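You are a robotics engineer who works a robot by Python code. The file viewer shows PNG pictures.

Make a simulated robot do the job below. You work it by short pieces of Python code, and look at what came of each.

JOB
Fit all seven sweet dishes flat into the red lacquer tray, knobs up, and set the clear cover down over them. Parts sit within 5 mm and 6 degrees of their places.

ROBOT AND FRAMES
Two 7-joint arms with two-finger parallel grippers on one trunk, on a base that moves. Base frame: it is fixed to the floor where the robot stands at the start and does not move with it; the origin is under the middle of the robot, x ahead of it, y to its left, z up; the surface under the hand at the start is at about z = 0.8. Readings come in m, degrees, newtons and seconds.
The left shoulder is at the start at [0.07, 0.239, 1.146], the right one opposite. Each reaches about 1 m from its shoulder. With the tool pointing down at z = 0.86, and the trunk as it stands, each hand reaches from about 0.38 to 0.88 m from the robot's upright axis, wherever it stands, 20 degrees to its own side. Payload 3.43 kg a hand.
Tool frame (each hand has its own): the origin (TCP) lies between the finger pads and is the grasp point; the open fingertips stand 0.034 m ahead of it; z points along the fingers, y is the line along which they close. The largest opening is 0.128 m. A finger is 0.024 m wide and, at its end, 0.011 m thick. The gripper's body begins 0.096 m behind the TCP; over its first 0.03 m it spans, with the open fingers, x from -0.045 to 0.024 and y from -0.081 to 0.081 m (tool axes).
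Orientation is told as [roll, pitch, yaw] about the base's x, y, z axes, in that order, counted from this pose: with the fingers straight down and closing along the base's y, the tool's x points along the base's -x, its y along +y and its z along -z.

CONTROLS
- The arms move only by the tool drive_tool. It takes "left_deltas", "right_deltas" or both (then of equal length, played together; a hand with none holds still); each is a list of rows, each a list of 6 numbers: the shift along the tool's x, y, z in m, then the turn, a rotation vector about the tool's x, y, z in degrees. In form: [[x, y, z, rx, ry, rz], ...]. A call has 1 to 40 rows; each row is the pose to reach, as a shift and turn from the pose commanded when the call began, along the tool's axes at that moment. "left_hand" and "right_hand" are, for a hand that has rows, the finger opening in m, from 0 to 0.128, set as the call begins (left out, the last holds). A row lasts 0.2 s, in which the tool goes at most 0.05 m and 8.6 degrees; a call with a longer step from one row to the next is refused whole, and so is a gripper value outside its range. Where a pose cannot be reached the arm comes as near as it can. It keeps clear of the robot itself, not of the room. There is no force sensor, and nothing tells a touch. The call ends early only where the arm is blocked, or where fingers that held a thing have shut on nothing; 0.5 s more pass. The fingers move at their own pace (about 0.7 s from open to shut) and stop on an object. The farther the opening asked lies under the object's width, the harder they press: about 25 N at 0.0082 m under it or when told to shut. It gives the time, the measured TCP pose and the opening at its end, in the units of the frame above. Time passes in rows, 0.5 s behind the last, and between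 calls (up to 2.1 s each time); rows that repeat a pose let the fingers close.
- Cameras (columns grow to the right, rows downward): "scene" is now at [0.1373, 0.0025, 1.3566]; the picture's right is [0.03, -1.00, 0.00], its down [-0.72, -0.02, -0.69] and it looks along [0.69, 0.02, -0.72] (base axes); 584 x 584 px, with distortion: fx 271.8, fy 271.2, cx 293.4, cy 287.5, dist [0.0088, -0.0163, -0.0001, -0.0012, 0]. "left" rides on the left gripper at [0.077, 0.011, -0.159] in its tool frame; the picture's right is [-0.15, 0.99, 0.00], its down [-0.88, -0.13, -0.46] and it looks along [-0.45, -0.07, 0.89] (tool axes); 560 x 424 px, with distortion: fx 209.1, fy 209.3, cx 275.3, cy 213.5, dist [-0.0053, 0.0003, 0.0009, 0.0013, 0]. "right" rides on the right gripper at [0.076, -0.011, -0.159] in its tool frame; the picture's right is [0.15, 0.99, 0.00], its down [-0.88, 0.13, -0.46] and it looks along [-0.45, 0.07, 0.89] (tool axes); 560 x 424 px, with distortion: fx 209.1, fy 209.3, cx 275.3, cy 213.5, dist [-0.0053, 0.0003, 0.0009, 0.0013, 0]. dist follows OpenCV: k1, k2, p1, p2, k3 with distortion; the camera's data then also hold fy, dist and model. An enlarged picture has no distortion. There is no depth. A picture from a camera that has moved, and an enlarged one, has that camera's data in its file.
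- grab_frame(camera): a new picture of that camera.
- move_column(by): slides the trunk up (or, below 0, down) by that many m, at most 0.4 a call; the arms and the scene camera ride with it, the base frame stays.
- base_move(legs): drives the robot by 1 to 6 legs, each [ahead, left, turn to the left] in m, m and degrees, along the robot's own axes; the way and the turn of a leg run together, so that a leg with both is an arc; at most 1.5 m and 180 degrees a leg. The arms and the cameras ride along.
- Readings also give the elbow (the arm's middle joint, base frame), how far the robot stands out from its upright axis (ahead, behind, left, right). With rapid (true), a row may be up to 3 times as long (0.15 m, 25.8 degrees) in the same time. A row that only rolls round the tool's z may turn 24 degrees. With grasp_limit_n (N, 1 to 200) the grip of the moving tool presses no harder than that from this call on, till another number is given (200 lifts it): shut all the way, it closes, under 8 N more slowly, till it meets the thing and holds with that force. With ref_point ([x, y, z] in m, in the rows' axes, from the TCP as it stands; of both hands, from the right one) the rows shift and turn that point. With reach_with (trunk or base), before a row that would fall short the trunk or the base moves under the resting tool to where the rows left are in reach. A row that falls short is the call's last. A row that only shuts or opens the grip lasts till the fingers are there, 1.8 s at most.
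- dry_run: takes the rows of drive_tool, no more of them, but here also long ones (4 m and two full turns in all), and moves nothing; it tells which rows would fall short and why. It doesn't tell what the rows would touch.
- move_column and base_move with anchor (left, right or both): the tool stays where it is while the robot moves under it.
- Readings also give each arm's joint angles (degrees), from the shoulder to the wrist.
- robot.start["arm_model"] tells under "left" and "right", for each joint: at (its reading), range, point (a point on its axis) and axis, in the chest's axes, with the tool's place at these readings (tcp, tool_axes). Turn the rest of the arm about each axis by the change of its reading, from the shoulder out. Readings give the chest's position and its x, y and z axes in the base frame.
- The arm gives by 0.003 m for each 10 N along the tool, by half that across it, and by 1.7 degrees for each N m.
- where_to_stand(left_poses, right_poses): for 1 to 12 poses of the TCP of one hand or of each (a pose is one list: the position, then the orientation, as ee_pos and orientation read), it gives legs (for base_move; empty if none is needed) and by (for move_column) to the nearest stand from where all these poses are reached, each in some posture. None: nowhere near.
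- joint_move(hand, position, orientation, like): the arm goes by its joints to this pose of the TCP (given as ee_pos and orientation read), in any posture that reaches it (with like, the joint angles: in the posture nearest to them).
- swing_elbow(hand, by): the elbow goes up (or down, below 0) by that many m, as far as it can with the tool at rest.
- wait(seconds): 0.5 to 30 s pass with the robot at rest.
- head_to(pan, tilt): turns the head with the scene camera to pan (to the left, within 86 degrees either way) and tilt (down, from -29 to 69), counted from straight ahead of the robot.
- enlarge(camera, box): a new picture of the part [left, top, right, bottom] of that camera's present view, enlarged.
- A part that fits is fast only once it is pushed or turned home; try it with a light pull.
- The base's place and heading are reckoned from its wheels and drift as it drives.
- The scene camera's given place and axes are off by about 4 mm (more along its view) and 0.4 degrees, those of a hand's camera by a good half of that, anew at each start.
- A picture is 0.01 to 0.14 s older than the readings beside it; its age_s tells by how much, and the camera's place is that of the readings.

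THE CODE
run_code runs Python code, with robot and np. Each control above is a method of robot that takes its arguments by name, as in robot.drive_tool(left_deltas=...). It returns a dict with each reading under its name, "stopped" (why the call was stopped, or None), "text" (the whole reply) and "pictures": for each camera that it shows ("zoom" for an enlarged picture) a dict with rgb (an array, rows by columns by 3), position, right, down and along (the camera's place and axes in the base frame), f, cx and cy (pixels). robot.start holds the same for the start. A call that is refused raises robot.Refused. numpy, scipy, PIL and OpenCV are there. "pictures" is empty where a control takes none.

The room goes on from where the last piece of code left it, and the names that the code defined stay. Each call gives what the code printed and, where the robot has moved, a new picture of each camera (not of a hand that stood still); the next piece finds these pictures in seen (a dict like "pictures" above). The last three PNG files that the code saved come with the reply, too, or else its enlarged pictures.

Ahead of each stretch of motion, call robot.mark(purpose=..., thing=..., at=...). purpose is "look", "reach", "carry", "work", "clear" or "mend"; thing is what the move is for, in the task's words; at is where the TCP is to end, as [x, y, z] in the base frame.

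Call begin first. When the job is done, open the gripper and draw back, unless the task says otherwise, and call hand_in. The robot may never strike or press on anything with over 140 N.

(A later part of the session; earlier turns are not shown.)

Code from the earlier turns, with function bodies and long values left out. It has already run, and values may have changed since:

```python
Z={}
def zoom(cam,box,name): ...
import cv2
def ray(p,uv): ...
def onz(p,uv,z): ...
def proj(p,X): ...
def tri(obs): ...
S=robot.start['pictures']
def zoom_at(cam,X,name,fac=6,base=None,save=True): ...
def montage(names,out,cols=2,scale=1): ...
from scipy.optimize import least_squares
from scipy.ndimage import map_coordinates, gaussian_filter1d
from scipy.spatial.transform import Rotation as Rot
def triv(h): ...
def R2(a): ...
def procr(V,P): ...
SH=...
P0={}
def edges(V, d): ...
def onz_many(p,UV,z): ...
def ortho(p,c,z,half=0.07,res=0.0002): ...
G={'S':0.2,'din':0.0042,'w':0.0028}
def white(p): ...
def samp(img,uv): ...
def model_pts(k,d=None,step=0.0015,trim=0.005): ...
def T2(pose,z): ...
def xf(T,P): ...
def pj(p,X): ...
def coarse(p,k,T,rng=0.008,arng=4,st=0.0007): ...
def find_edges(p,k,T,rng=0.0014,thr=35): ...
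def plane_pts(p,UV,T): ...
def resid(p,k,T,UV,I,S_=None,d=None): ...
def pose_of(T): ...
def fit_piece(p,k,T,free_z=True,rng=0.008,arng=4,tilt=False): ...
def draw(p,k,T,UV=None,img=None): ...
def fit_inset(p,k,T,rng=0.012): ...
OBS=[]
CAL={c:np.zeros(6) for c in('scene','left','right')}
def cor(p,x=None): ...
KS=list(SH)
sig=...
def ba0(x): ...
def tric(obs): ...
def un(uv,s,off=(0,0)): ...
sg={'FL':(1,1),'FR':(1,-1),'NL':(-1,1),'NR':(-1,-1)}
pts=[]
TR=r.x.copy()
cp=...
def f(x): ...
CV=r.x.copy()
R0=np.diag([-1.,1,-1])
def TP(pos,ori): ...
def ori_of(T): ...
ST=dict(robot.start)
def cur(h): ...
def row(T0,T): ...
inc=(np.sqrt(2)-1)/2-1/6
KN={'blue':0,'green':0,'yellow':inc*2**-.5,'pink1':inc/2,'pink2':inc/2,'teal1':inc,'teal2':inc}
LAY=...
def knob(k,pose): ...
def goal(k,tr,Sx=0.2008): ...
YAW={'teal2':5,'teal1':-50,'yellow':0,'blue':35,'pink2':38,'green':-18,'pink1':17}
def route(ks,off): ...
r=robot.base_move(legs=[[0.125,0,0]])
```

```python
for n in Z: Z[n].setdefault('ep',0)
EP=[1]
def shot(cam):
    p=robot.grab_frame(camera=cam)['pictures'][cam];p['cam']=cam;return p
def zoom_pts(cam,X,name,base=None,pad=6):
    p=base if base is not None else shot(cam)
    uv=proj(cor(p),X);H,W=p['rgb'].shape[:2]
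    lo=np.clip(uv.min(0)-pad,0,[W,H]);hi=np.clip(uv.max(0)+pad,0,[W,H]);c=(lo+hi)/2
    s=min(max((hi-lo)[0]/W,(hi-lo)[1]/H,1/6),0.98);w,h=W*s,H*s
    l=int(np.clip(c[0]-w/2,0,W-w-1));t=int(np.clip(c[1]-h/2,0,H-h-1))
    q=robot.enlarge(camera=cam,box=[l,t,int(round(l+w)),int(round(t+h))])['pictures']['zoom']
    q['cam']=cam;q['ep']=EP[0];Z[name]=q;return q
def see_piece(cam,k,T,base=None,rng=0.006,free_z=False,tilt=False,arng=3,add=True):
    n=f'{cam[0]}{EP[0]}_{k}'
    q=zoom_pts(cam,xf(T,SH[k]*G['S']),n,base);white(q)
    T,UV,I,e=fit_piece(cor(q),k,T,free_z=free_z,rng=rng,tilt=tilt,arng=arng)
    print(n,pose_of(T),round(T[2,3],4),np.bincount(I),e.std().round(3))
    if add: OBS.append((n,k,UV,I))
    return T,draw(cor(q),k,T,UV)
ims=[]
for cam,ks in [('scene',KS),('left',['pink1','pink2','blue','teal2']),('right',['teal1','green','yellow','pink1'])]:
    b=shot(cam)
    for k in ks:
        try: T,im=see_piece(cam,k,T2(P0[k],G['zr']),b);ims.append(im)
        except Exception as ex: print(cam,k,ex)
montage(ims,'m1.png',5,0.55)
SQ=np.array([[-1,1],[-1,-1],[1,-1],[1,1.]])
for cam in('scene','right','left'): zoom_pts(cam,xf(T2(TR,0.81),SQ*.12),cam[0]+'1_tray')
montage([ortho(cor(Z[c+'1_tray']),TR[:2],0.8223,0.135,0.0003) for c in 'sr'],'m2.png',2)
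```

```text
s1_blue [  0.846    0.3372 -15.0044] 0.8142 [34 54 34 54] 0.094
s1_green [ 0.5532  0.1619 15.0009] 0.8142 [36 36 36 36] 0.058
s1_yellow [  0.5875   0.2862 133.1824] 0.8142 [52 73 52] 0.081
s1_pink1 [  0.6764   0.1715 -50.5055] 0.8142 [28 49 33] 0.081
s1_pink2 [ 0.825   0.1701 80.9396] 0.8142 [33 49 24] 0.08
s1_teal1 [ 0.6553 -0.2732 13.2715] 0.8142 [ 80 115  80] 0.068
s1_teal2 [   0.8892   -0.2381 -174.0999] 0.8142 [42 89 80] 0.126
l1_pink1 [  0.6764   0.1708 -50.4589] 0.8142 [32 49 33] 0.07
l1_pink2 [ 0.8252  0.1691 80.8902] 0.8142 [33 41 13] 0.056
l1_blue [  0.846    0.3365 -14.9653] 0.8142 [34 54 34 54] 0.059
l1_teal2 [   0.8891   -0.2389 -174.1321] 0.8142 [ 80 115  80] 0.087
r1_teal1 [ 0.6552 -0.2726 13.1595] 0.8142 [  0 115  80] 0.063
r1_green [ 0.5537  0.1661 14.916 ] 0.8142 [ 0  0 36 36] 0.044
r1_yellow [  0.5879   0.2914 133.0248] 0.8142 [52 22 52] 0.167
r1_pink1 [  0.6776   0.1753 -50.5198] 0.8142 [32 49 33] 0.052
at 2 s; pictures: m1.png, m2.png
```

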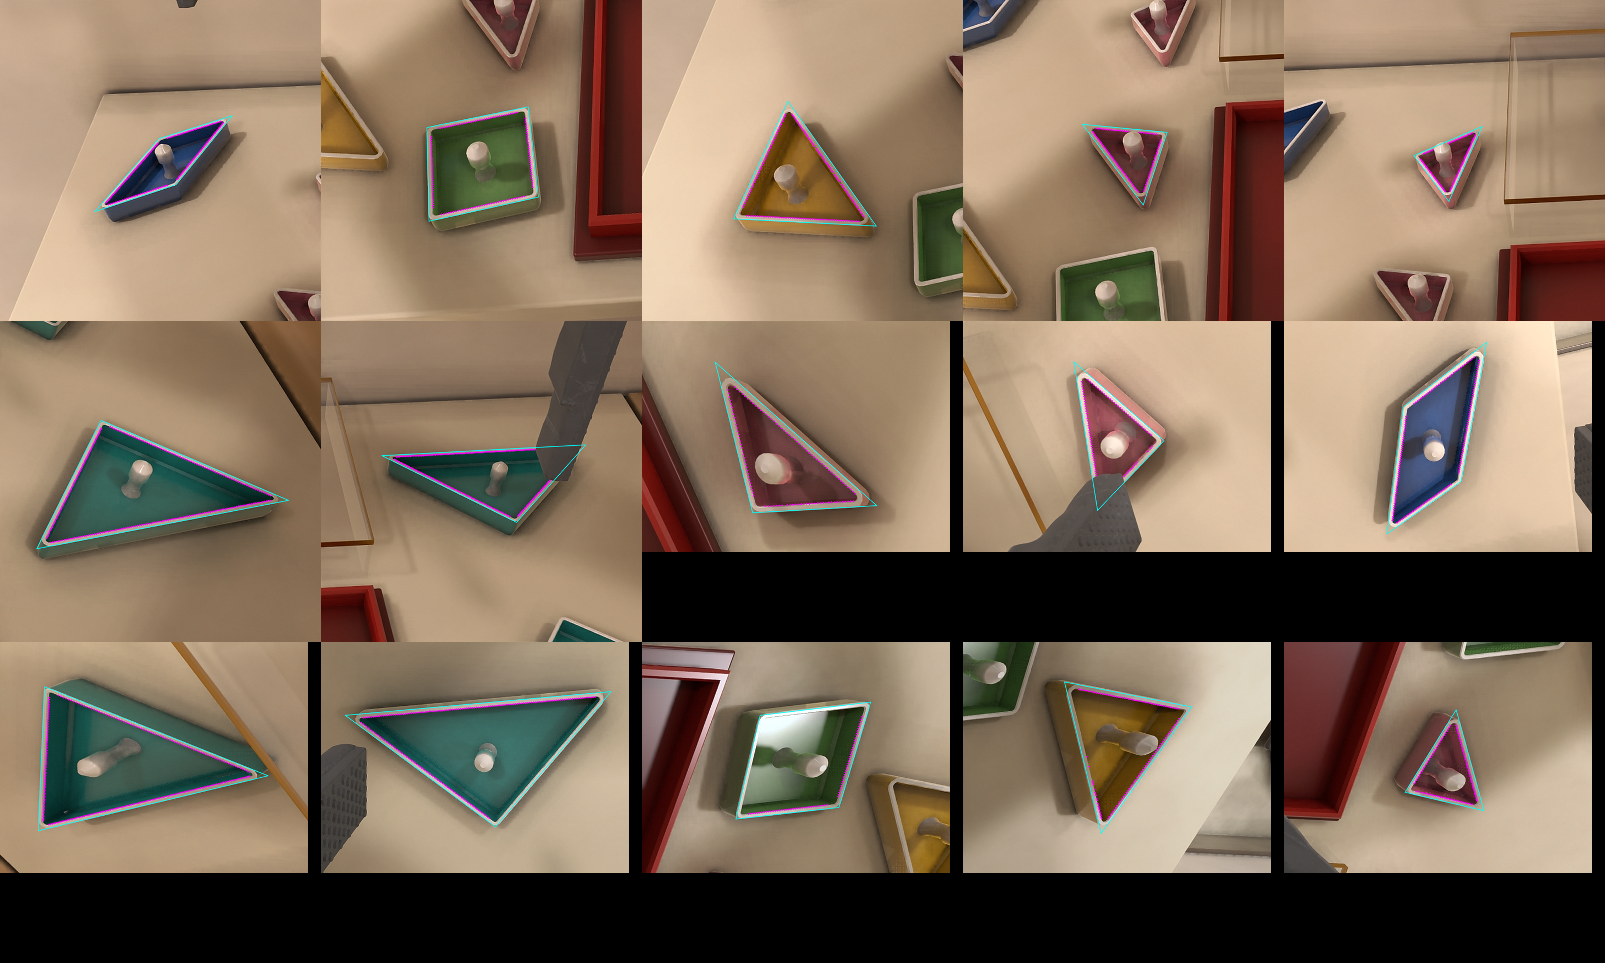

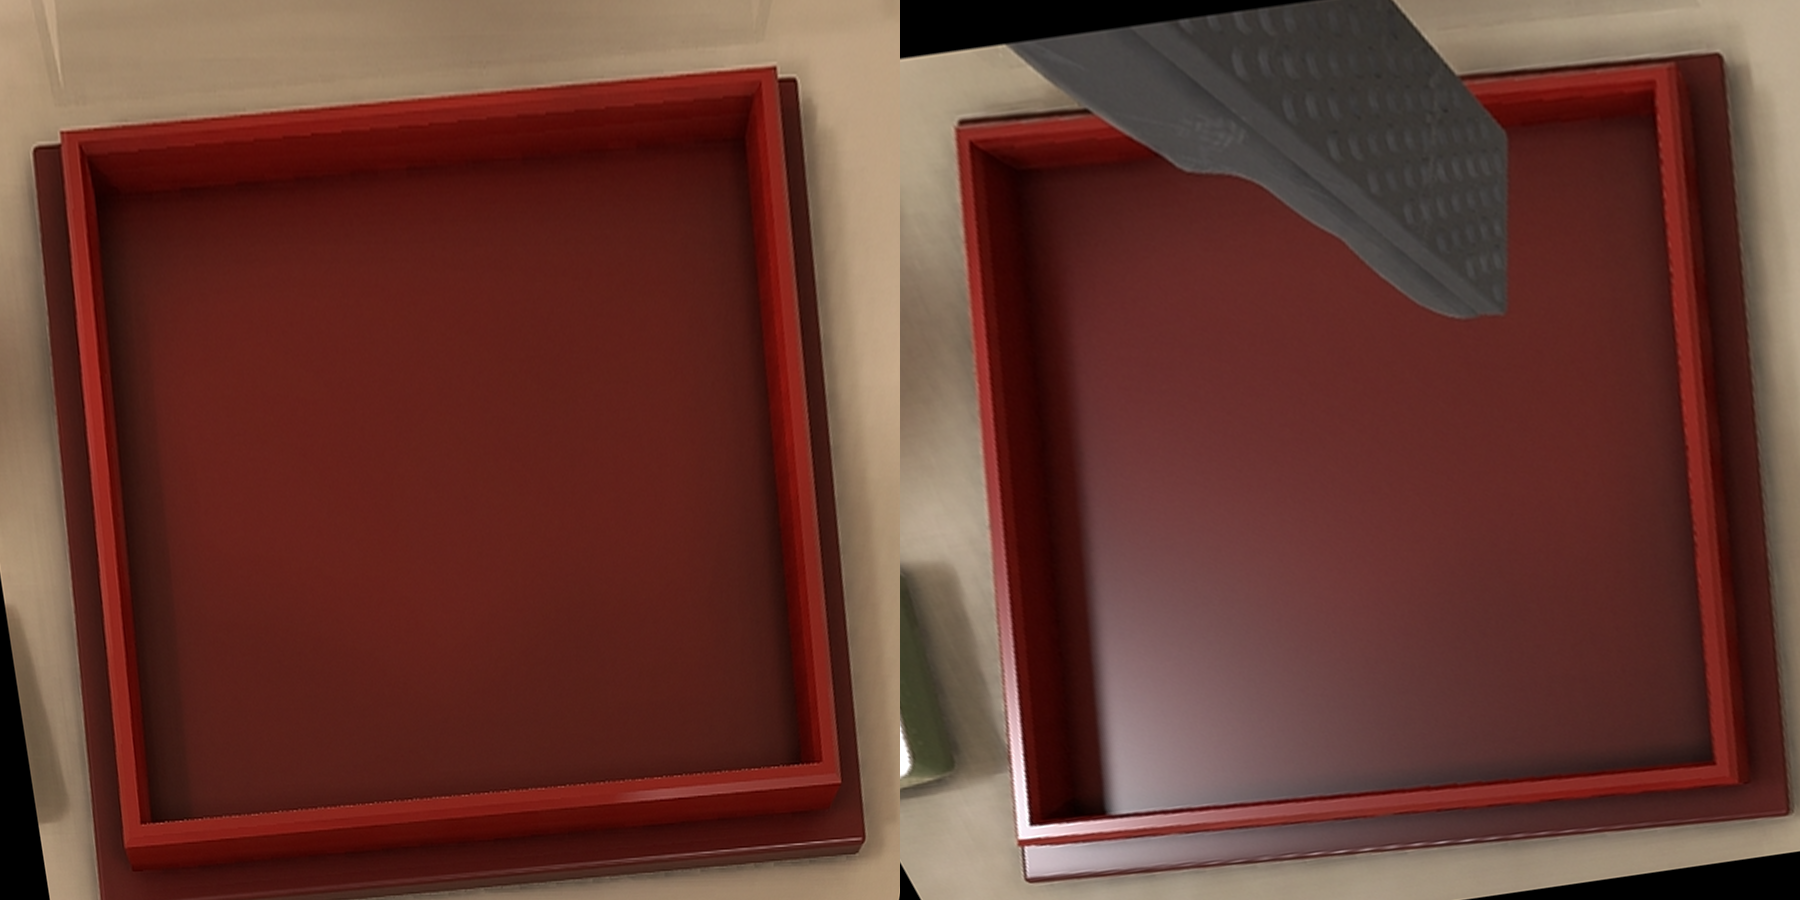

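```python
for n in ['s0_green','s1_green','l0_blue','l1_blue','r0_green','r1_green']:
    print(n,{a:b for a,b in Z[n].items() if a not in('rgb','wh')})
for n in ['r1_teal1','r1_pink1','r1_yellow','r1_tray','r0_teal1','r0_yellow']: print(n,Z[n]['f'],Z[n]['cx'],Z[n]['cy'])
```

```text
s0_green {'position': array([0.1373, 0.0025, 1.3566]), 'right': array([ 0.0285, -0.9996,  0.    ]), 'down': array([-0.7191, -0.0205, -0.6946]), 'along': array([ 0.6943,  0.0198, -0.7194]), 'f': 1634.5, 'cx': 645.3, 'cy': 105.4, 'age_s': 0.022, 'cam': 'scene', 'ep': 0}
s1_green {'position': array([0.2592, 0.0022, 1.3567]), 'right': array([ 0.0286, -0.9996,  0.    ]), 'down': array([-0.7189, -0.0206, -0.6948]), 'along': array([ 0.6945,  0.0199, -0.7192]), 'f': 1634.5, 'cx': 710.9, 'cy': -159.6, 'age_s': 0.04, 'cam': 'scene', 'ep': 1}
l0_blue {'position': array([0.5882, 0.3235, 1.2154]), 'right': array([0.147 , 0.9891, 0.0004]), 'down': array([ 0.8808, -0.131 ,  0.455 ]), 'along': array([ 0.4501, -0.0666, -0.8904]), 'f': 1237.6, 'cx': 142.8, 'cy': 103.4, 'age_s': 0.037, 'cam': 'left', 'ep': 0}
l1_blue {'position': array([0.7097, 0.3224, 1.2163]), 'right': array([0.1476, 0.9891, 0.0013]), 'down': array([ 0.8803, -0.1319,  0.4558]), 'along': array([ 0.451 , -0.0661, -0.8901]), 'f': 1083.2, 'cx': 185.9, 'cy': 391.6, 'age_s': 0.021, 'cam': 'left', 'ep': 1}
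r0_green {'position': array([ 0.3968, -0.2351,  1.269 ]), 'right': array([-0.1463,  0.9893,  0.0004]), 'down': array([0.8803, 0.1299, 0.4562]), 'along': array([ 0.4513,  0.0671, -0.8898]), 'f': 1233.3, 'cx': -624.1, 'cy': 258.0, 'age_s': 0.044, 'cam': 'right', 'ep': 0}
r1_green {'position': array([ 0.5187, -0.2353,  1.2716]), 'right': array([-0.1449,  0.9894,  0.0032]), 'down': array([0.8815, 0.1277, 0.4547]), 'along': array([ 0.4495,  0.0687, -0.8907]), 'f': 1227.6, 'cx': -768.2, 'cy': 564.0, 'age_s': 0.028, 'cam': 'right', 'ep': 1}
r1_teal1 1123.4 440.9 411.9
r1_pink1 1233.3 -624.1 275.7
r1_yellow 1227.6 -1027.6 394.1
r1_tray 717.3 -43.7 366.8
r0_teal1 1236.2 468.6 150.9
r0_yellow 1234.7 -838.4 146.3
at 2 s; pictures: none, as the robot has not moved
```

```python
def shift(p,x):
    q=dict(p);Rw=Rot.from_rotvec(np.radians(x[3:6])).as_matrix()
    q['position']=p['position']+np.array(x[:3])/1e3
    for a in('right','down','along'): q[a]=Rw@p[a]
    return q
def base_off(p,b):
    T=T2([b[0]/1e3,b[1]/1e3,b[2]],0);q=dict(p);q['position']=xf(T,p['position'])
    for a in('right','down','along'): q[a]=T[:3,:3]@p[a]
    return q
SHOT={};B0=np.zeros(3)
def full(p):
    q=shift(cor(p),SHOT.get((p['cam'],p['ep']),np.zeros(6)))
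    return base_off(q,B0) if p['ep']==0 else q
def BA():
    global B0
    shots=sorted({(Z[n]['cam'],Z[n]['ep']) for n,*_ in OBS});ks=sorted({k for _,k,*_ in OBS})
    o1=26+3*len(ks)
    def f(x):
        cal={c:x[6*i:6*i+6] for i,c in enumerate(CAL)}
        z,S_=x[18]/1e3,x[19]/1e3;dd=dict(zip(CAL,x[20:23]/1e3));r=[];cams={}
        for n,k,UV,I in OBS:
            j=26+3*ks.index(k);p=Z[n];key=(p['cam'],p['ep'])
            if key not in cams:
                s=shots.index(key);q=shift(cor(p,cal[p['cam']]),x[o1+6*s:o1+6*s+6])
                cams[key]=base_off(q,x[23:26]) if p['ep']==0 else q
            q=dict(cams[key],f=p['f'],cx=p['cx'],cy=p['cy'])
            r.append(resid(q,k,T2([x[j]/1e3,x[j+1]/1e3,x[j+2]],z),UV[::2],I[::2],S_,dd[p['cam']])/0.1/np.sqrt(len(I)/16))
        for c in CAL: r.append(cal[c]/sig[c])
        for s,(c,e) in enumerate(shots): r.append(x[o1+6*s:o1+6*s+6]/(np.array([.5,.5,.3,.03,.03,.03]) if c=='scene' else np.array([1,1,1,.1,.1,.1])))
        r.append(x[23:26]/[3,2,.2])
        return np.concatenate(r)
    x0=np.r_[np.concatenate(list(CAL.values())),G['zr']*1e3,G['S']*1e3,3.5,3.5,3.5,B0,np.concatenate([P0[k]*[1e3,1e3,1] for k in ks]),np.concatenate([SHOT.get(s,np.zeros(6)) for s in shots])]
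    r=least_squares(f,x0,max_nfev=8);x=r.x;sd=np.sqrt(np.diag(np.linalg.inv(r.jac.T@r.jac)))
    print('chi2',r.cost*2,len(OBS))
    for i,c in enumerate(CAL): CAL[c]=x[6*i:6*i+6].copy();print(c,CAL[c].round(2),sd[6*i:6*i+6].round(2))
    print(x[18:26].round(2),sd[18:26].round(2));B0=x[23:26].copy()
    for i,k in enumerate(ks): P0[k]=x[26+3*i:29+3*i]/[1e3,1e3,1];print(k,P0[k])
    for s,key in enumerate(shots): SHOT[key]=x[o1+6*s:o1+6*s+6].copy();print(key,SHOT[key].round(2))
    G['S']=x[19]/1e3;G['din']=x[20:23].mean()/1e3;G['zr']=x[18]/1e3
BA()
import matplotlib; matplotlib.use('Agg'); import matplotlib.pyplot as plt
```

```text
chi2 262.40333541376907 31
scene [ 3.01 -0.99  0.08  0.2   0.02  0.28] [1.36 1.43 2.27 0.03 0.08 0.08]
left [-0.68 -0.63 -0.74  0.08  0.07 -0.01] [1.61 1.32 1.91 0.07 0.08 0.1 ]
right [1.43 0.57 1.32 0.14 0.09 0.12] [1.53 1.31 1.92 0.07 0.08 0.1 ]
[816.62 198.77   3.56   3.58   3.55  -0.24  -0.16  -0.02] [2.44 0.85 0.03 0.03 0.04 0.76 0.65 0.04]
blue [  0.8446   0.3357 -15.0422]
green [ 0.5531  0.1612 14.988 ]
pink1 [  0.6757   0.1708 -50.4612]
pink2 [ 0.8238  0.1692 80.9119]
teal1 [ 0.6545 -0.2718 13.2515]
teal2 [   0.8874   -0.2372 -174.1282]
yellow [  0.5871   0.2849 133.1507]
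('left', 0) [-0.37 -0.55  0.15  0.04 -0.01  0.  ]
('left', 1) [ 0.1   0.35 -0.17 -0.02  0.04  0.01]
('right', 0) [ 0.03  0.45  1.09  0.09  0.06 -0.05]
('right', 1) [ 0.15  0.08 -1.15 -0.05 -0.01  0.03]
('scene', 0) [0.08 0.02 0.04 0.   0.01 0.  ]
('scene', 1) [-0.06 -0.1  -0.03 -0.   -0.01 -0.01]
Traceback (most recent call last):
  File "code16", line 42, in <module>
    import matplotlib; matplotlib.use('Agg'); import matplotlib.pyplot as plt
    ^^^^^^^^^^^^^^^^^
ModuleNotFoundError: No module named 'matplotlib'
at 2 s; pictures: none, as the robot has not moved
```

```python
def f(x):
    cx,cy,a,Ho,zo,Hi,zf,Hb,zt,Ht,ztop=x
    D={'ot':(Ho,zo),'ob':(Ho,zf),'if':(Hi,zf),'bt':(Hb,zf),'bb':(Hb,zt),'it':(Ht,ztop)}
    return np.concatenate([proj(full(Z[n]),xf(T2([cx,cy,a],D[t][1]),np.array(sg[c])*D[t][0]))[0]-uv for n,t,c,uv in pts])
TR=least_squares(f,TR,x_scale=[1,1,500]+[1]*8,loss='soft_l1').x;print(TR)
b=shot('scene');ims=[]
for c in ['FL','FR','NL','NR']:
    q=zoom_pts('scene',xf(T2(TR,0.815),np.array([sg[c]])*.1),'s1_tr'+c,b)
    u,v=proj(full(q),xf(T2(TR,0.815),np.array([sg[c]])*.104))[0].astype(int)
    im=cv2.resize(q['rgb'][v-70:v+70,u-70:u+70],None,fx=5,fy=5,interpolation=cv2.INTER_CUBIC)
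    ims.append(np.clip(im.astype(float)*1.6,0,255).astype(np.uint8));print(c,u-70,v-70)
montage(ims,'m1.png',2)
# knob side view: resample on a vertical plane through the knob facing the camera
def side(p,c,z0,z1,half=0.02,res=0.00008):
    d=np.array(c[:2])-p['position'][:2];d/=np.linalg.norm(d);t=np.array([d[1],-d[0]])
    s=np.arange(-half,half,res);z=np.arange(z1,z0,-res)
    X=np.zeros((len(z),len(s),3));X[...,:2]=np.array(c[:2])+s[None,:,None]*t;X[...,2]=z[:,None]
    uv=pj(p,X).astype(np.float32);im=cv2.remap(p['rgb'],uv[...,0],uv[...,1],cv2.INTER_CUBIC)
    for zz in np.arange(-25,31,5):
        y=int((z1-G['zr']-zz/1e3)/res);cv2.line(im,(0,y),(60,y),(255,255,0),1);cv2.putText(im,str(zz),(62,y+5),0,0.5,(255,255,0),1)
    return im
montage([side(full(Z[n]),knob(n[3:],P0[n[3:]]),G['zr']-.027,G['zr']+.033) for n in ['l0_teal2','s1_blue','s1_teal2']],'m2.png',3)
```

```text
[ 0.6241 -0.014   5.1666  0.1076  0.823   0.1004  0.8068  0.1183  0.7981
  0.102   0.8248]
FL 213 218
FR 231 218
NL 213 237
NR 236 235
at 2 s; pictures: m1.png, m2.png
```

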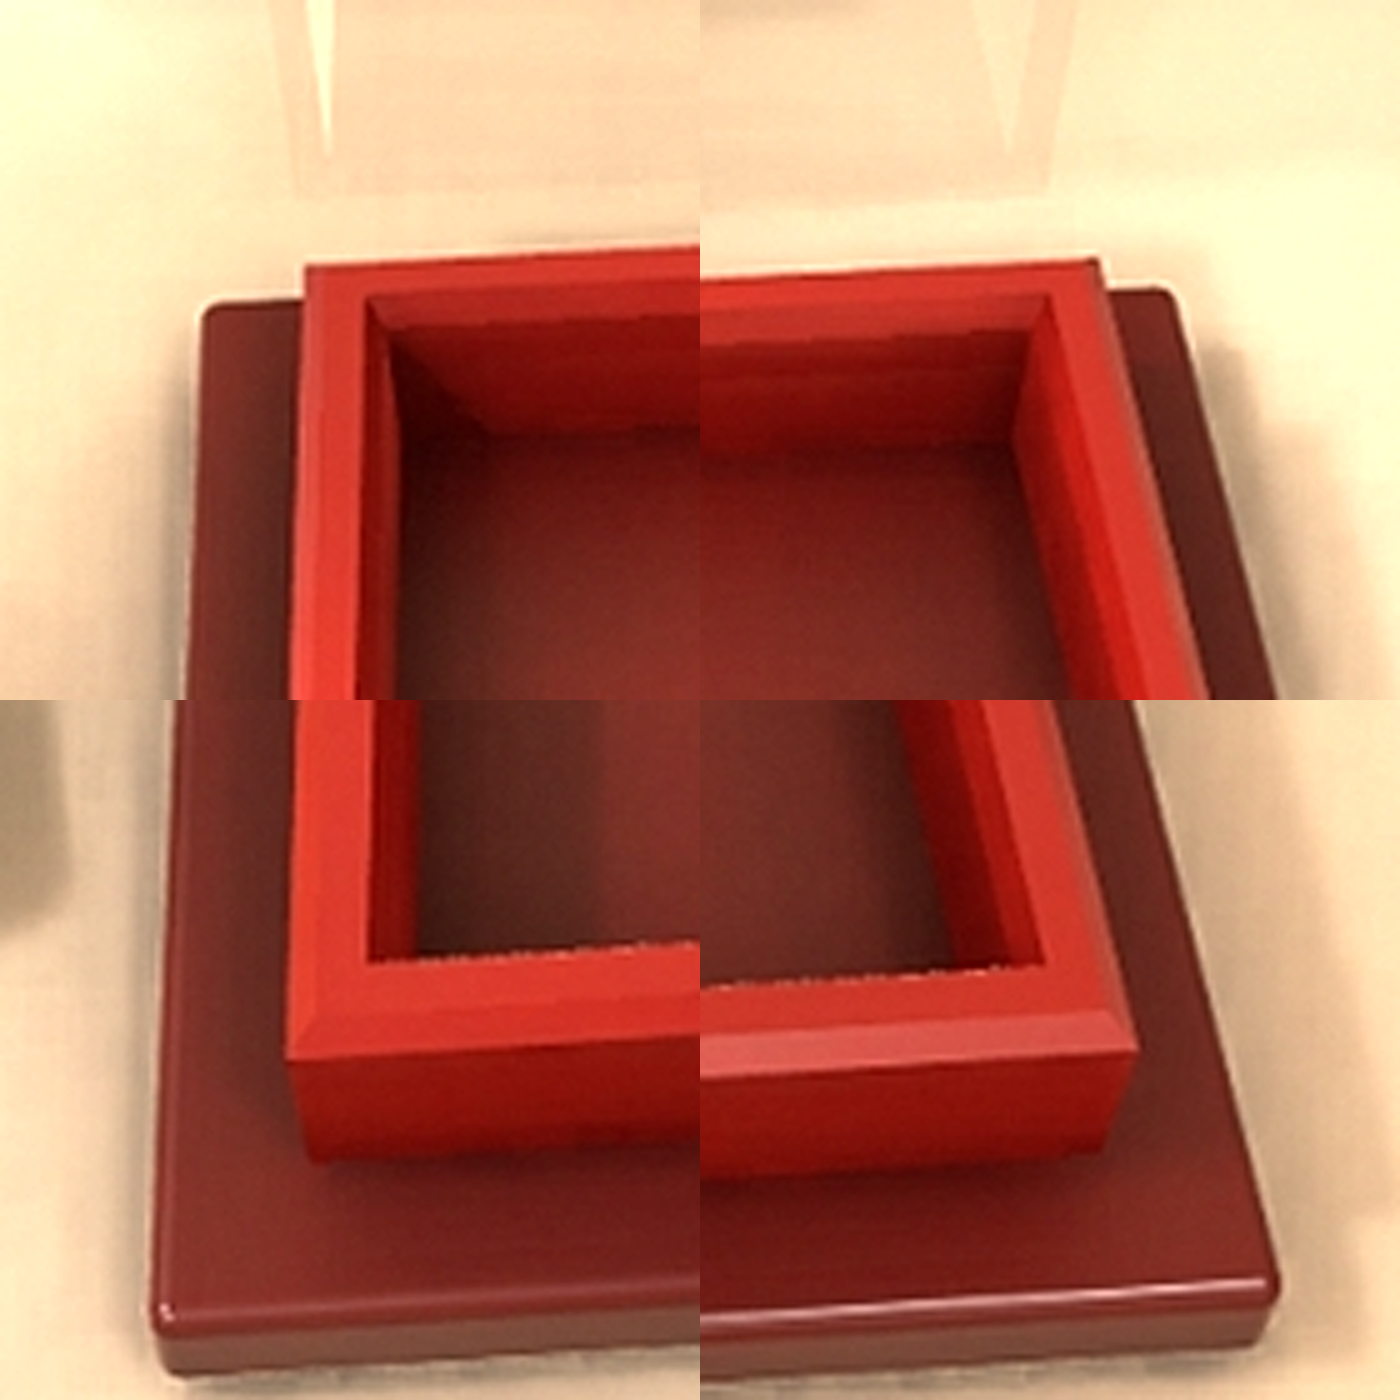

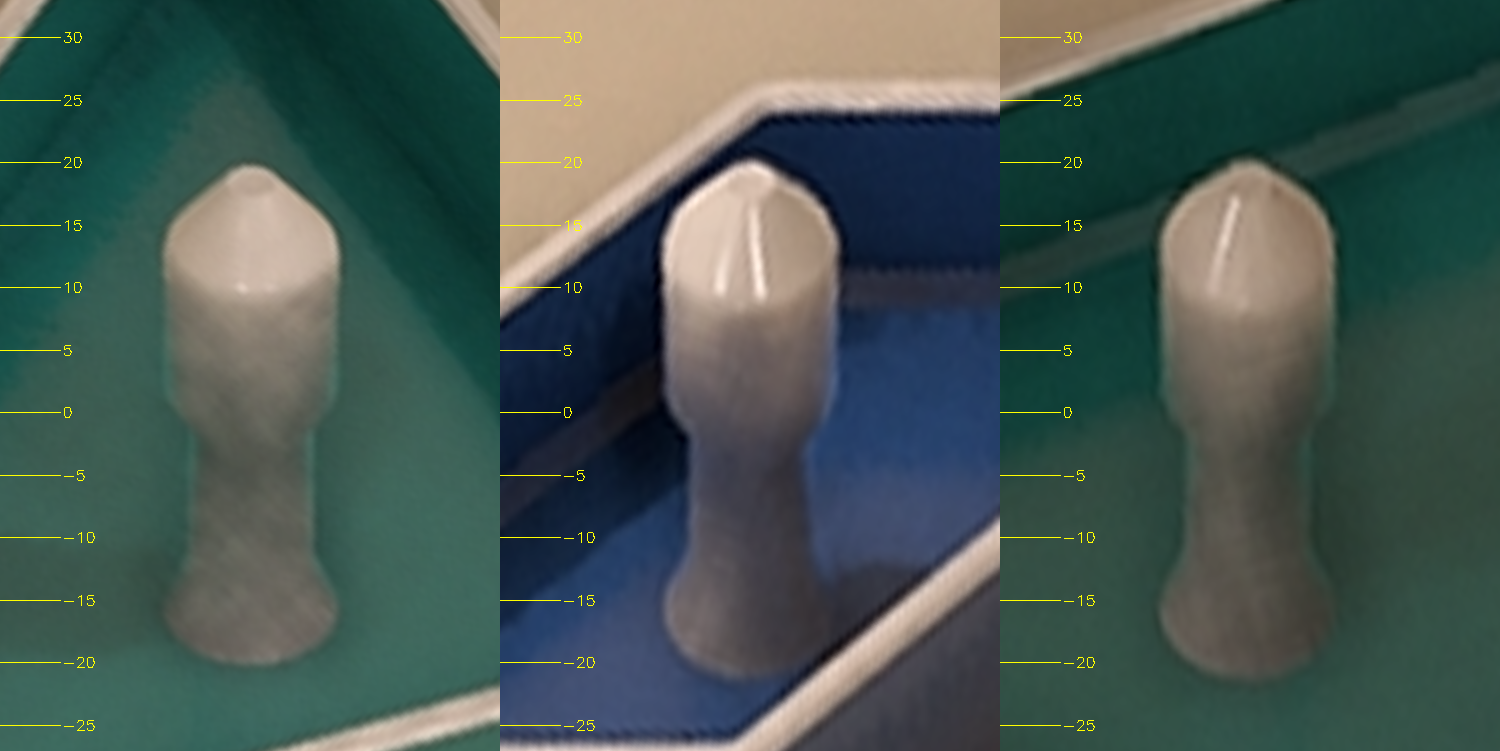

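```python
org={'FL':((213,218),(0,0)),'FR':((231,218),(700,0)),'NL':((213,237),(0,700)),'NR':((236,235),(700,700))}
pts2=[]
for t,c,uv in [('it','FL',(365,296)),('if','FL',(402,440)),('bt','FL',(201,303)),('it','FR',(1047,293)),('if','FR',(1013,437)),('bt','FR',(1174,286)),('it','NL',(366,963)),('ot','NL',(285,1061)),('ob','NL',(309,1166)),('bt','NL',(150,1330)),('it','NR',(1045,965)),('ot','NR',(1139,1051)),('ob','NR',(1103,1152)),('bt','NR',(1283,1290))]:
    pts2.append(('s1_tr'+c,t,c,np.array(un(uv,5,org[c][1]))+org[c][0]))
def ftr(x):
    cx,cy,a,Ho,zo,Hi,zf,Hb,zt,Ht,ztop=x
    D={'ot':(Ho,zo),'ob':(Ho,zf),'if':(Hi,zf),'bt':(Hb,zf-0.0005),'bb':(Hb,zt+0.0005),'it':(Ht,ztop)}
    return np.concatenate([proj(full(Z[n]),xf(T2([cx,cy,a],D[t][1]),np.array(sg[c])*D[t][0]))[0]-uv for n,t,c,uv in pts+pts2+pts2])
def refit_tray():
    global TR,CV
    r=least_squares(ftr,TR,x_scale=[1,1,500]+[1]*8,loss='soft_l1',f_scale=0.5);TR=r.x;print('tray',TR,r.fun.std())
    def f(x):
        cx,cy,a,H,zt,zb,zk=x
        D={'t':(H,zt),'b':(H,zb),'k':(0,zk),'k0':(0,zt)}
        return np.concatenate([proj(full(Z[n]),xf(T2([cx,cy,a],D[t][1]),np.array(sg[c])*D[t][0]))[0]-uv for n,t,c,uv in cp])
    CV=least_squares(f,CV,x_scale=[1,1,500,1,1,1,1]).x;print('cover',CV)
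refit_tray()
NS=np.array([[1,0],[0,1],[-1,0],[0,-1.]])
def tray_edges(p,Tt,rng=0.002):
    # inner top edge of the wall: bright red outside, darker (or not red) inside
    rgb=cv2.GaussianBlur(p['rgb'].astype(np.float32),(0,0),0.8);img=rgb[...,0]-rgb[...,1]
    out=[];oi=[];s=np.arange(-rng-0.001,rng+0.001,0.00005)
    for i,n in enumerate(NS):
        t=np.array([-n[1],n[0]]);P=n*TR[9]+np.arange(-.097,.097,.0015)[:,None]*t
        uv=pj(p,xf(Tt,P[:,None]+n*s[None,:,None]));V=samp(rgb[...,0],uv);RG=samp(img,uv);Gc=samp(rgb[...,1],uv)
        for j in range(len(P)):
            v=V[j]
            if np.isnan(v).any(): continue
            g=gaussian_filter1d(v,3,order=1);m=20+g[20:-20].argmax()
            if m<=20 or m>=len(s)-21: continue
            hi=v[m+8:m+20].mean();lo=v[m-20:m-8].mean()
            if hi-lo<14 or RG[j,m+8:m+20].mean()<0.5*hi or RG[j,m-20:m-8].mean()<0.4*lo: continue
            out.append(uv[j,m]);oi.append(i)
    return np.array(out).reshape(-1,2),np.array(oi,int)
def tray_res(p,Tt,UV,I): return ((plane_pts(p,UV,Tt)*NS[I]).sum(1)-TR[9])*1e3
def Ttray(): return T2(TR,TR[10])
for n in ['s1_tray','s1_trFL','s1_trFR','s1_trNL','s1_trNR','r1_tray','l1_tray','l_c','r_b']:
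    p=full(Z[n]);UV,I=tray_edges(p,Ttray());e=tray_res(p,Ttray(),UV,I)
    print(n,[(int((I==i).sum()),round(float(np.median(e[I==i])),2) if (I==i).any() else None) for i in range(4)])

from scipy.spatial.transform import Slerp
def path_rows(T0,wps,v=0.035,w=7.5,blend=0.03,vend=0.010,v0=0.012,acc=0.012,rot_span=None):
    # flowing path through the waypoints (4x4), corners rounded, eased at both ends
    Ts=[T0]+list(wps);P=np.array([T[:3,3] for T in Ts]);n=len(P)
    pts_=[P[0]];us=[0.]
    for i in range(1,n-1):
        la,lb=np.linalg.norm(P[i]-P[i-1]),np.linalg.norm(P[i+1]-P[i])
        ra,rb=min(blend,la*.5)/la,min(blend,lb*.5)/lb
        A=P[i]+(P[i-1]-P[i])*ra;B=P[i]+(P[i+1]-P[i])*rb
        for t in np.linspace(0,1,12):
            pts_.append((1-t)**2*A+2*t*(1-t)*P[i]+t*t*B);us.append((1-t)**2*(i-ra)+2*t*(1-t)*i+t*t*(i+rb))
    pts_.append(P[-1]);us.append(n-1.);pts_=np.array(pts_);us=np.array(us)
    sl=Slerp(np.arange(n),Rot.from_matrix([T[:3,:3] for T in Ts]));Rs=sl(us)
    da=np.degrees((Rs[:-1].inv()*Rs[1:]).magnitude());dl=np.linalg.norm(np.diff(pts_,axis=0),axis=1)
    L=np.r_[0,np.cumsum(np.maximum(dl,da*v/w)+1e-9)]
    for N in range(1,200):
        i=np.arange(N);st=np.minimum(v,np.minimum(v0+acc*i,vend+acc*(N-1-i)))
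        if st.sum()>=L[-1]: break
    s=np.cumsum(st)*L[-1]/st.sum();out=[]
    for a in s:
        T=np.eye(4);T[:3,3]=[np.interp(a,L,pts_[:,j]) for j in range(3)];T[:3,:3]=sl(min(np.interp(a,L,us),n-1)).as_matrix();out.append(row(T0,T))
    return out
CMD={'left':TP([0.7855,0.312,1.0564],[0,0,0]),'right':TP([0.5945,-0.2243,1.1104],[0,0,0])}
def rowT(r):
    D=np.eye(4);D[:3,3]=r[:3];D[:3,:3]=Rot.from_rotvec(r[3:],degrees=True).as_matrix();return D
LOG=[]
def drive(rows,grip={},**kw):
    n=max(len(r) for r in rows.values());a=dict(kw)
    for h,r in rows.items(): a[h+'_deltas']=r+[r[-1]]*(n-len(r))
    for h,g in grip.items(): a[h+'_hand']=g
    r=robot.drive_tool(**a);ST.update(r);EP[0]+=1
    for h in rows:
        CMD[h]=CMD[h]@rowT(rows[h][-1])
        print(h,n,'rows; cmd',CMD[h][:3,3],ori_of(CMD[h]).round(2),'read',r[h+'_ee_pos'],r[h+'_orientation'],'gap',r[h+'_finger_gap'],'joints',r[h+'_joint angles'])
    print('stopped:',r['stopped'],'chest',r['chest position'],'clock',r['clock'])
    if r['stopped']: print(r['text'])
    LOG.append((EP[0],{h:CMD[h].copy() for h in CMD},{k:v for k,v in r.items() if k!='pictures'}))
    return r
a=knob('teal2',P0['teal2']);zg=G['zr']+0.034
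rows=path_rows(CMD['right'],[TP([a[0]-0.01,a[1],zg+0.075],[0,0,5]),TP([*a,zg+0.03],[0,0,5])],v=0.045)
print(len(rows),robot.dry_run(right_deltas=rows)['text'])
```

```text
tray [ 0.6242 -0.014   5.1773  0.1078  0.8228  0.1006  0.8069  0.1185  0.7976
  0.1021  0.8248] 0.7379153890465816
cover [0.8741 0.0082 5.1379 0.1123 0.8429 0.7957 0.8669]
s1_tray [(14, 0.42), (130, 0.15), (130, -0.1), (59, -0.0)]
s1_trFL [(33, 0.45), (96, 0.15), (0, None), (0, None)]
s1_trFR [(23, 0.4), (0, None), (0, None), (8, -0.0)]
s1_trNL [(0, None), (76, 0.1), (65, 0.0), (0, None)]
s1_trNR [(0, None), (0, None), (68, 0.05), (30, 0.1)]
r1_tray [(35, -0.2), (82, 0.05), (79, 0.25), (130, -0.6)]
l1_tray [(130, -1.55), (80, -0.35), (11, 0.15), (0, None)]
l_c [(54, -0.35), (130, -0.35), (130, 0.35), (0, None)]
r_b [(1, 0.1), (71, 0.25), (130, 0.1), (130, -0.8)]
12 every row is in reach
at 2 s; pictures: scene
```

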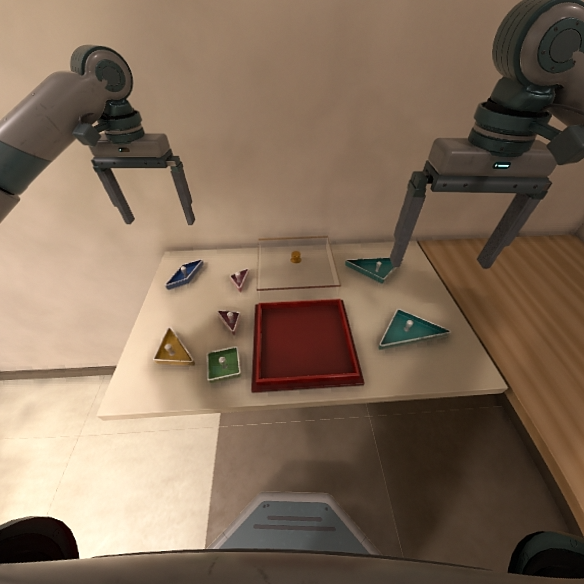

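```python
robot.mark(purpose='reach',thing='far large teal triangular dish',at=[float(a[0]),float(a[1]),float(zg-0.003)])
drive({'right':rows},{'right':0.032})
ims=[]
b=shot('right')
for k in ['teal2','teal1']:
    try: T,im=see_piece('right',k,T2(P0[k],G['zr']),b,free_z=True,add=(k=='teal2'));ims.append(im)
    except Exception as ex: print(k,ex)
zoom_pts('right',xf(cur('right'),[[0,0,0.034]]),'r2_tips',b)
bs=shot('scene')
zoom_pts('scene',xf(cur('right'),[[0,0,0.034]]),'s2_tips',bs)
for k in ['teal2','teal1','green','blue']:
    T,im=see_piece('scene',k,T2(P0[k],G['zr']),bs)
montage(ims,'m1.png',2);montage(['r2_tips','s2_tips'],'m2.png',2,1.6)
```

```text
right 12 rows; cmd [ 0.8794 -0.238   0.8806] [0. 0. 5.] read [0.8768, -0.2365, 0.8804] [0.4, 0.3, 4.9] gap 0.0324 joints [86.3, 28.4, -86.8, 65.6, -93.3, 89.8, -147.7]
stopped: None chest [0.1284, -0.0005, 1.1443] clock 5.6
r2_teal2 [   0.8864   -0.2361 -174.1026] 0.8163 [79 67 79] 0.115
teal1 too many indices for array: array is 1-dimensional, but 2 were indexed
s2_teal2 [   0.8873   -0.237  -174.1007] 0.8166 [79 87 79] 0.126
s2_teal1 [ 0.6544 -0.2718 13.2424] 0.8166 [ 79 115  79] 0.073
s2_green [ 0.553   0.1612 15.0156] 0.8166 [36 36 36 36] 0.059
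s2_blue [  0.8445   0.3356 -15.0311] 0.8166 [34 53 34 53] 0.094
at 6 s; pictures: scene, right, m1.png, m2.png
```

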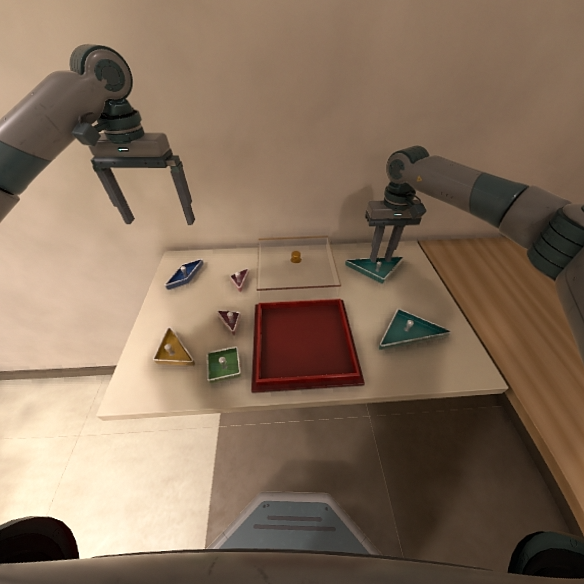

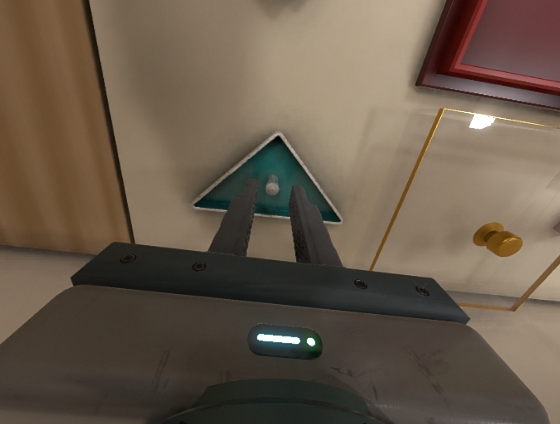

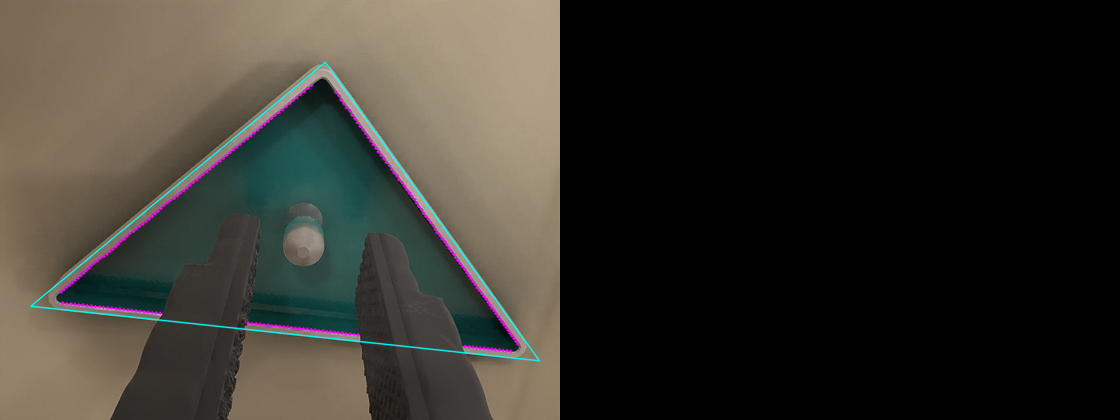

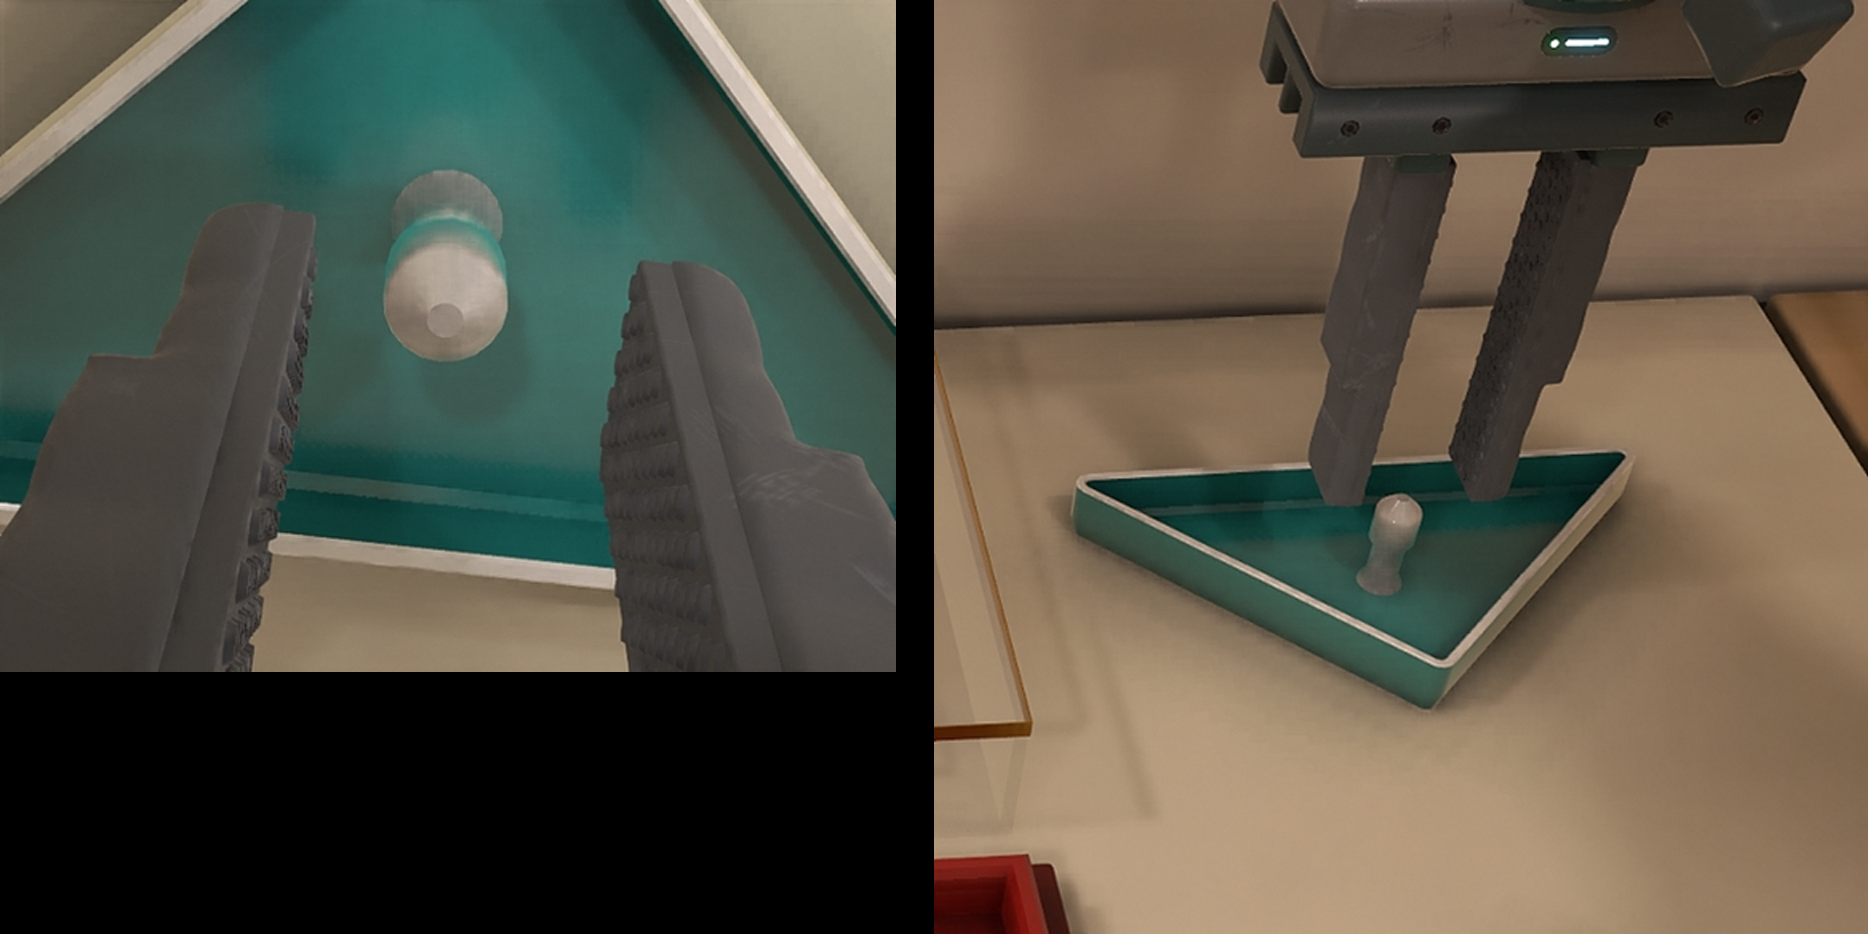

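```python
r=robot.grab_frame(camera='right');print(r.keys());print(r['text'])
BA();refit_tray()
A=tri([(full(Z['r2_tips']),un((313,213),1.6)),(full(Z['s2_tips']),un((1473,501),1.6,(934,0)))])
B=tri([(full(Z['r2_tips']),un((640,262),1.6)),(full(Z['s2_tips']),un((1362,504),1.6,(934,0)))])
print(A,B,(A[0]+B[0])/2)
print('knob top',tri([(full(Z['r2_tips']),un((444,320),1.6)),(full(Z['s2_tips']),un((1400,497),1.6,(934,0)))]),knob('teal2',P0['teal2']))
def camT(p):
    T=np.eye(4);R=np.stack([p['right'],p['down'],p['along']],1);u,_,vt=np.linalg.svd(R);T[:3,:3]=u@vt;T[:3,3]=p['position'];return T
for h in('left','right'):
    print(np.linalg.inv(TP(robot.start[h+'_ee_pos'],robot.start[h+'_orientation']))@camT(S[h]))
print(np.linalg.inv(cur('right'))@camT(Z['r2_tips']))
print(np.linalg.inv(cur('right'))@camT(ST['pictures']['right']) if 'right' in ST['pictures'] else None)
```

```text
dict_keys(['stopped', 'text', 'taken', 'pictures'])
taken
chi2 314.68112310498293 36
scene [ 3.04 -1.    0.46  0.21 -0.01  0.26] [1.35 1.34 2.1  0.03 0.07 0.07]
left [-0.99 -0.89 -0.96  0.09  0.08 -0.03] [1.38 1.28 1.88 0.07 0.08 0.1 ]
right [1.6  0.77 1.35 0.13 0.1  0.11] [1.39 1.28 1.88 0.07 0.08 0.1 ]
[817.25 198.51   3.56   3.58   3.55  -0.06  -0.17  -0.01] [2.   0.57 0.03 0.03 0.03 0.64 0.59 0.03]
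blue [  0.8439   0.3355 -15.0187]
green [ 0.5529  0.1612 15.0179]
pink1 [  0.6753   0.1708 -50.4351]
pink2 [ 0.8232  0.1693 80.9403]
teal1 [ 0.6543 -0.2711 13.2747]
teal2 [   0.8869   -0.2364 -174.0994]
yellow [  0.5868   0.2847 133.178 ]
('left', 0) [-0.43 -0.65  0.14  0.04 -0.02  0.01]
('left', 1) [ 0.06  0.36 -0.17 -0.01  0.04  0.02]
('right', 0) [-0.11  0.7   0.9   0.09  0.07 -0.05]
('right', 1) [-0.    0.4  -1.33 -0.04  0.    0.04]
('right', 2) [ 0.39 -0.47  0.4  -0.   -0.03 -0.01]
('scene', 0) [ 0.13 -0.02  0.02  0.    0.01  0.  ]
('scene', 1) [-0.02 -0.07 -0.04 -0.   -0.01 -0.  ]
('scene', 2) [-0.08  0.01  0.02  0.   -0.01 -0.  ]
tray [ 0.624  -0.0137  5.2044  0.1076  0.8234  0.1005  0.8076  0.1183  0.7983
  0.102   0.8254] 0.7385540181253389
cover [0.8735 0.0085 5.1642 0.1121 0.8435 0.7964 0.8675]
(array([ 0.8675, -0.2537,  0.8445]), [0.2, 0.2]) (array([ 0.8649, -0.22  ,  0.845 ]), [0.2, 0.2]) [ 0.8662 -0.2369  0.8448]
knob top (array([ 0.8797, -0.2369,  0.835 ]), [0.4, 0.4]) [ 0.8789 -0.2372]
[[-0.147  -0.88   -0.4517  0.076 ]
 [ 0.9891 -0.131  -0.0666  0.0109]
 [-0.0006 -0.4566  0.8897 -0.1589]
 [ 0.      0.      0.      1.    ]]
[[ 0.1462 -0.8803 -0.4513  0.0752]
 [ 0.9892  0.13    0.0671 -0.0105]
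 [-0.0004 -0.4562  0.8899 -0.1586]
 [ 0.      0.      0.      1.    ]]
[[ 0.1433 -0.881  -0.4509  0.0758]
 [ 0.9897  0.1281  0.0641 -0.0104]
 [ 0.0013 -0.4554  0.8903 -0.1592]
 [ 0.      0.      0.      1.    ]]
None
at 6 s; pictures: none, as the robot has not moved
```

```python
Rs=[ (np.linalg.inv(TP(robot.start['right_ee_pos'],robot.start['right_orientation']))@camT(cor(Z['r0_green'])))[:3,:3],
     (np.linalg.inv(TP([0,0,0],[0,0.1,0]))@camT(full(Z['r1_green'])))[:3,:3],
     (np.linalg.inv(cur('right'))@camT(full(Z['r2_tips'])))[:3,:3]]
Rhe=Rot.from_matrix(Rs).mean().as_matrix()
Tc=camT(full(Z['r2_tips']));Tt=np.eye(4);Tt[:3,:3]=Tc[:3,:3]@Rhe.T
Tt[:3,3]=(A[0]+B[0])/2-Tt[:3,:3]@[0.0115,0,0.034]
HE={'right':np.linalg.inv(Tt)@Tc};print(HE['right'],Tt[:3,3],ori_of(Tt))
Tg=TP([0.8792,-0.2370,G['zr']-0.003+0.034],[0,0,5])
drive({'right':path_rows(Tt,[Tg],vend=0.006)})
drive({'right':[[0.]*6]},{'right':0.0})
b=shot('right')
T,im=see_piece('right','teal2',T2(P0['teal2'],G['zr']),b,free_z=True,add=False)
Ts,ims_=see_piece('scene','teal2',T2(P0['teal2'],G['zr']),None,add=False)
def inhand(h,T,p): return HE[h]@np.linalg.inv(camT(cor(p)))@T
IH=inhand('right',T,b);print(IH,xf(IH,[[KN['teal2']*G['S'],0]]))
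montage([im,ims_],'m1.png',2,1.4)
```

```text
[[ 0.1442 -0.8818 -0.449   0.0755]
 [ 0.9896  0.1272  0.0679 -0.01  ]
 [-0.0028 -0.4541  0.8909 -0.1604]
 [ 0.      0.      0.      1.    ]] [ 0.8779 -0.236   0.8787] [0.2925 0.2992 4.7912]
right 3 rows; cmd [ 0.8809 -0.2391  0.8502] [-0.29 -0.3   5.21] read [0.8781, -0.2377, 0.8502] [-0.2, -0.1, 5.4] gap 0.0324 joints [84.2, 28.2, -87.6, 65.1, -94.9, 87.4, -148.3]
stopped: None chest [0.1285, -0.0005, 1.1443] clock 6.6
right 1 rows; cmd [ 0.8809 -0.2391  0.8502] [-0.29 -0.3   5.21] read [0.878, -0.2361, 0.8491] [-0.2, 0.0, 5.4] gap 0.0132 joints [84.2, 28.1, -87.6, 65.0, -94.9, 87.4, -148.4]
stopped: None chest [0.1284, -0.0004, 1.1443] clock 7.2
r4_teal2 [   0.8866   -0.2364 -174.1446] 0.8165 [79 70 79] 0.136
s4_teal2 [   0.8868   -0.2358 -174.1129] 0.8172 [79 78 79] 0.125
[[ 1.     -0.0099  0.0007 -0.0078]
 [-0.0099 -0.9999 -0.0041  0.0003]
 [ 0.0008  0.0041 -1.      0.0319]
 [ 0.      0.      0.      1.    ]] [[0.0002 0.0003 0.0319]]
at 7 s; pictures: scene, right, m1.png
```

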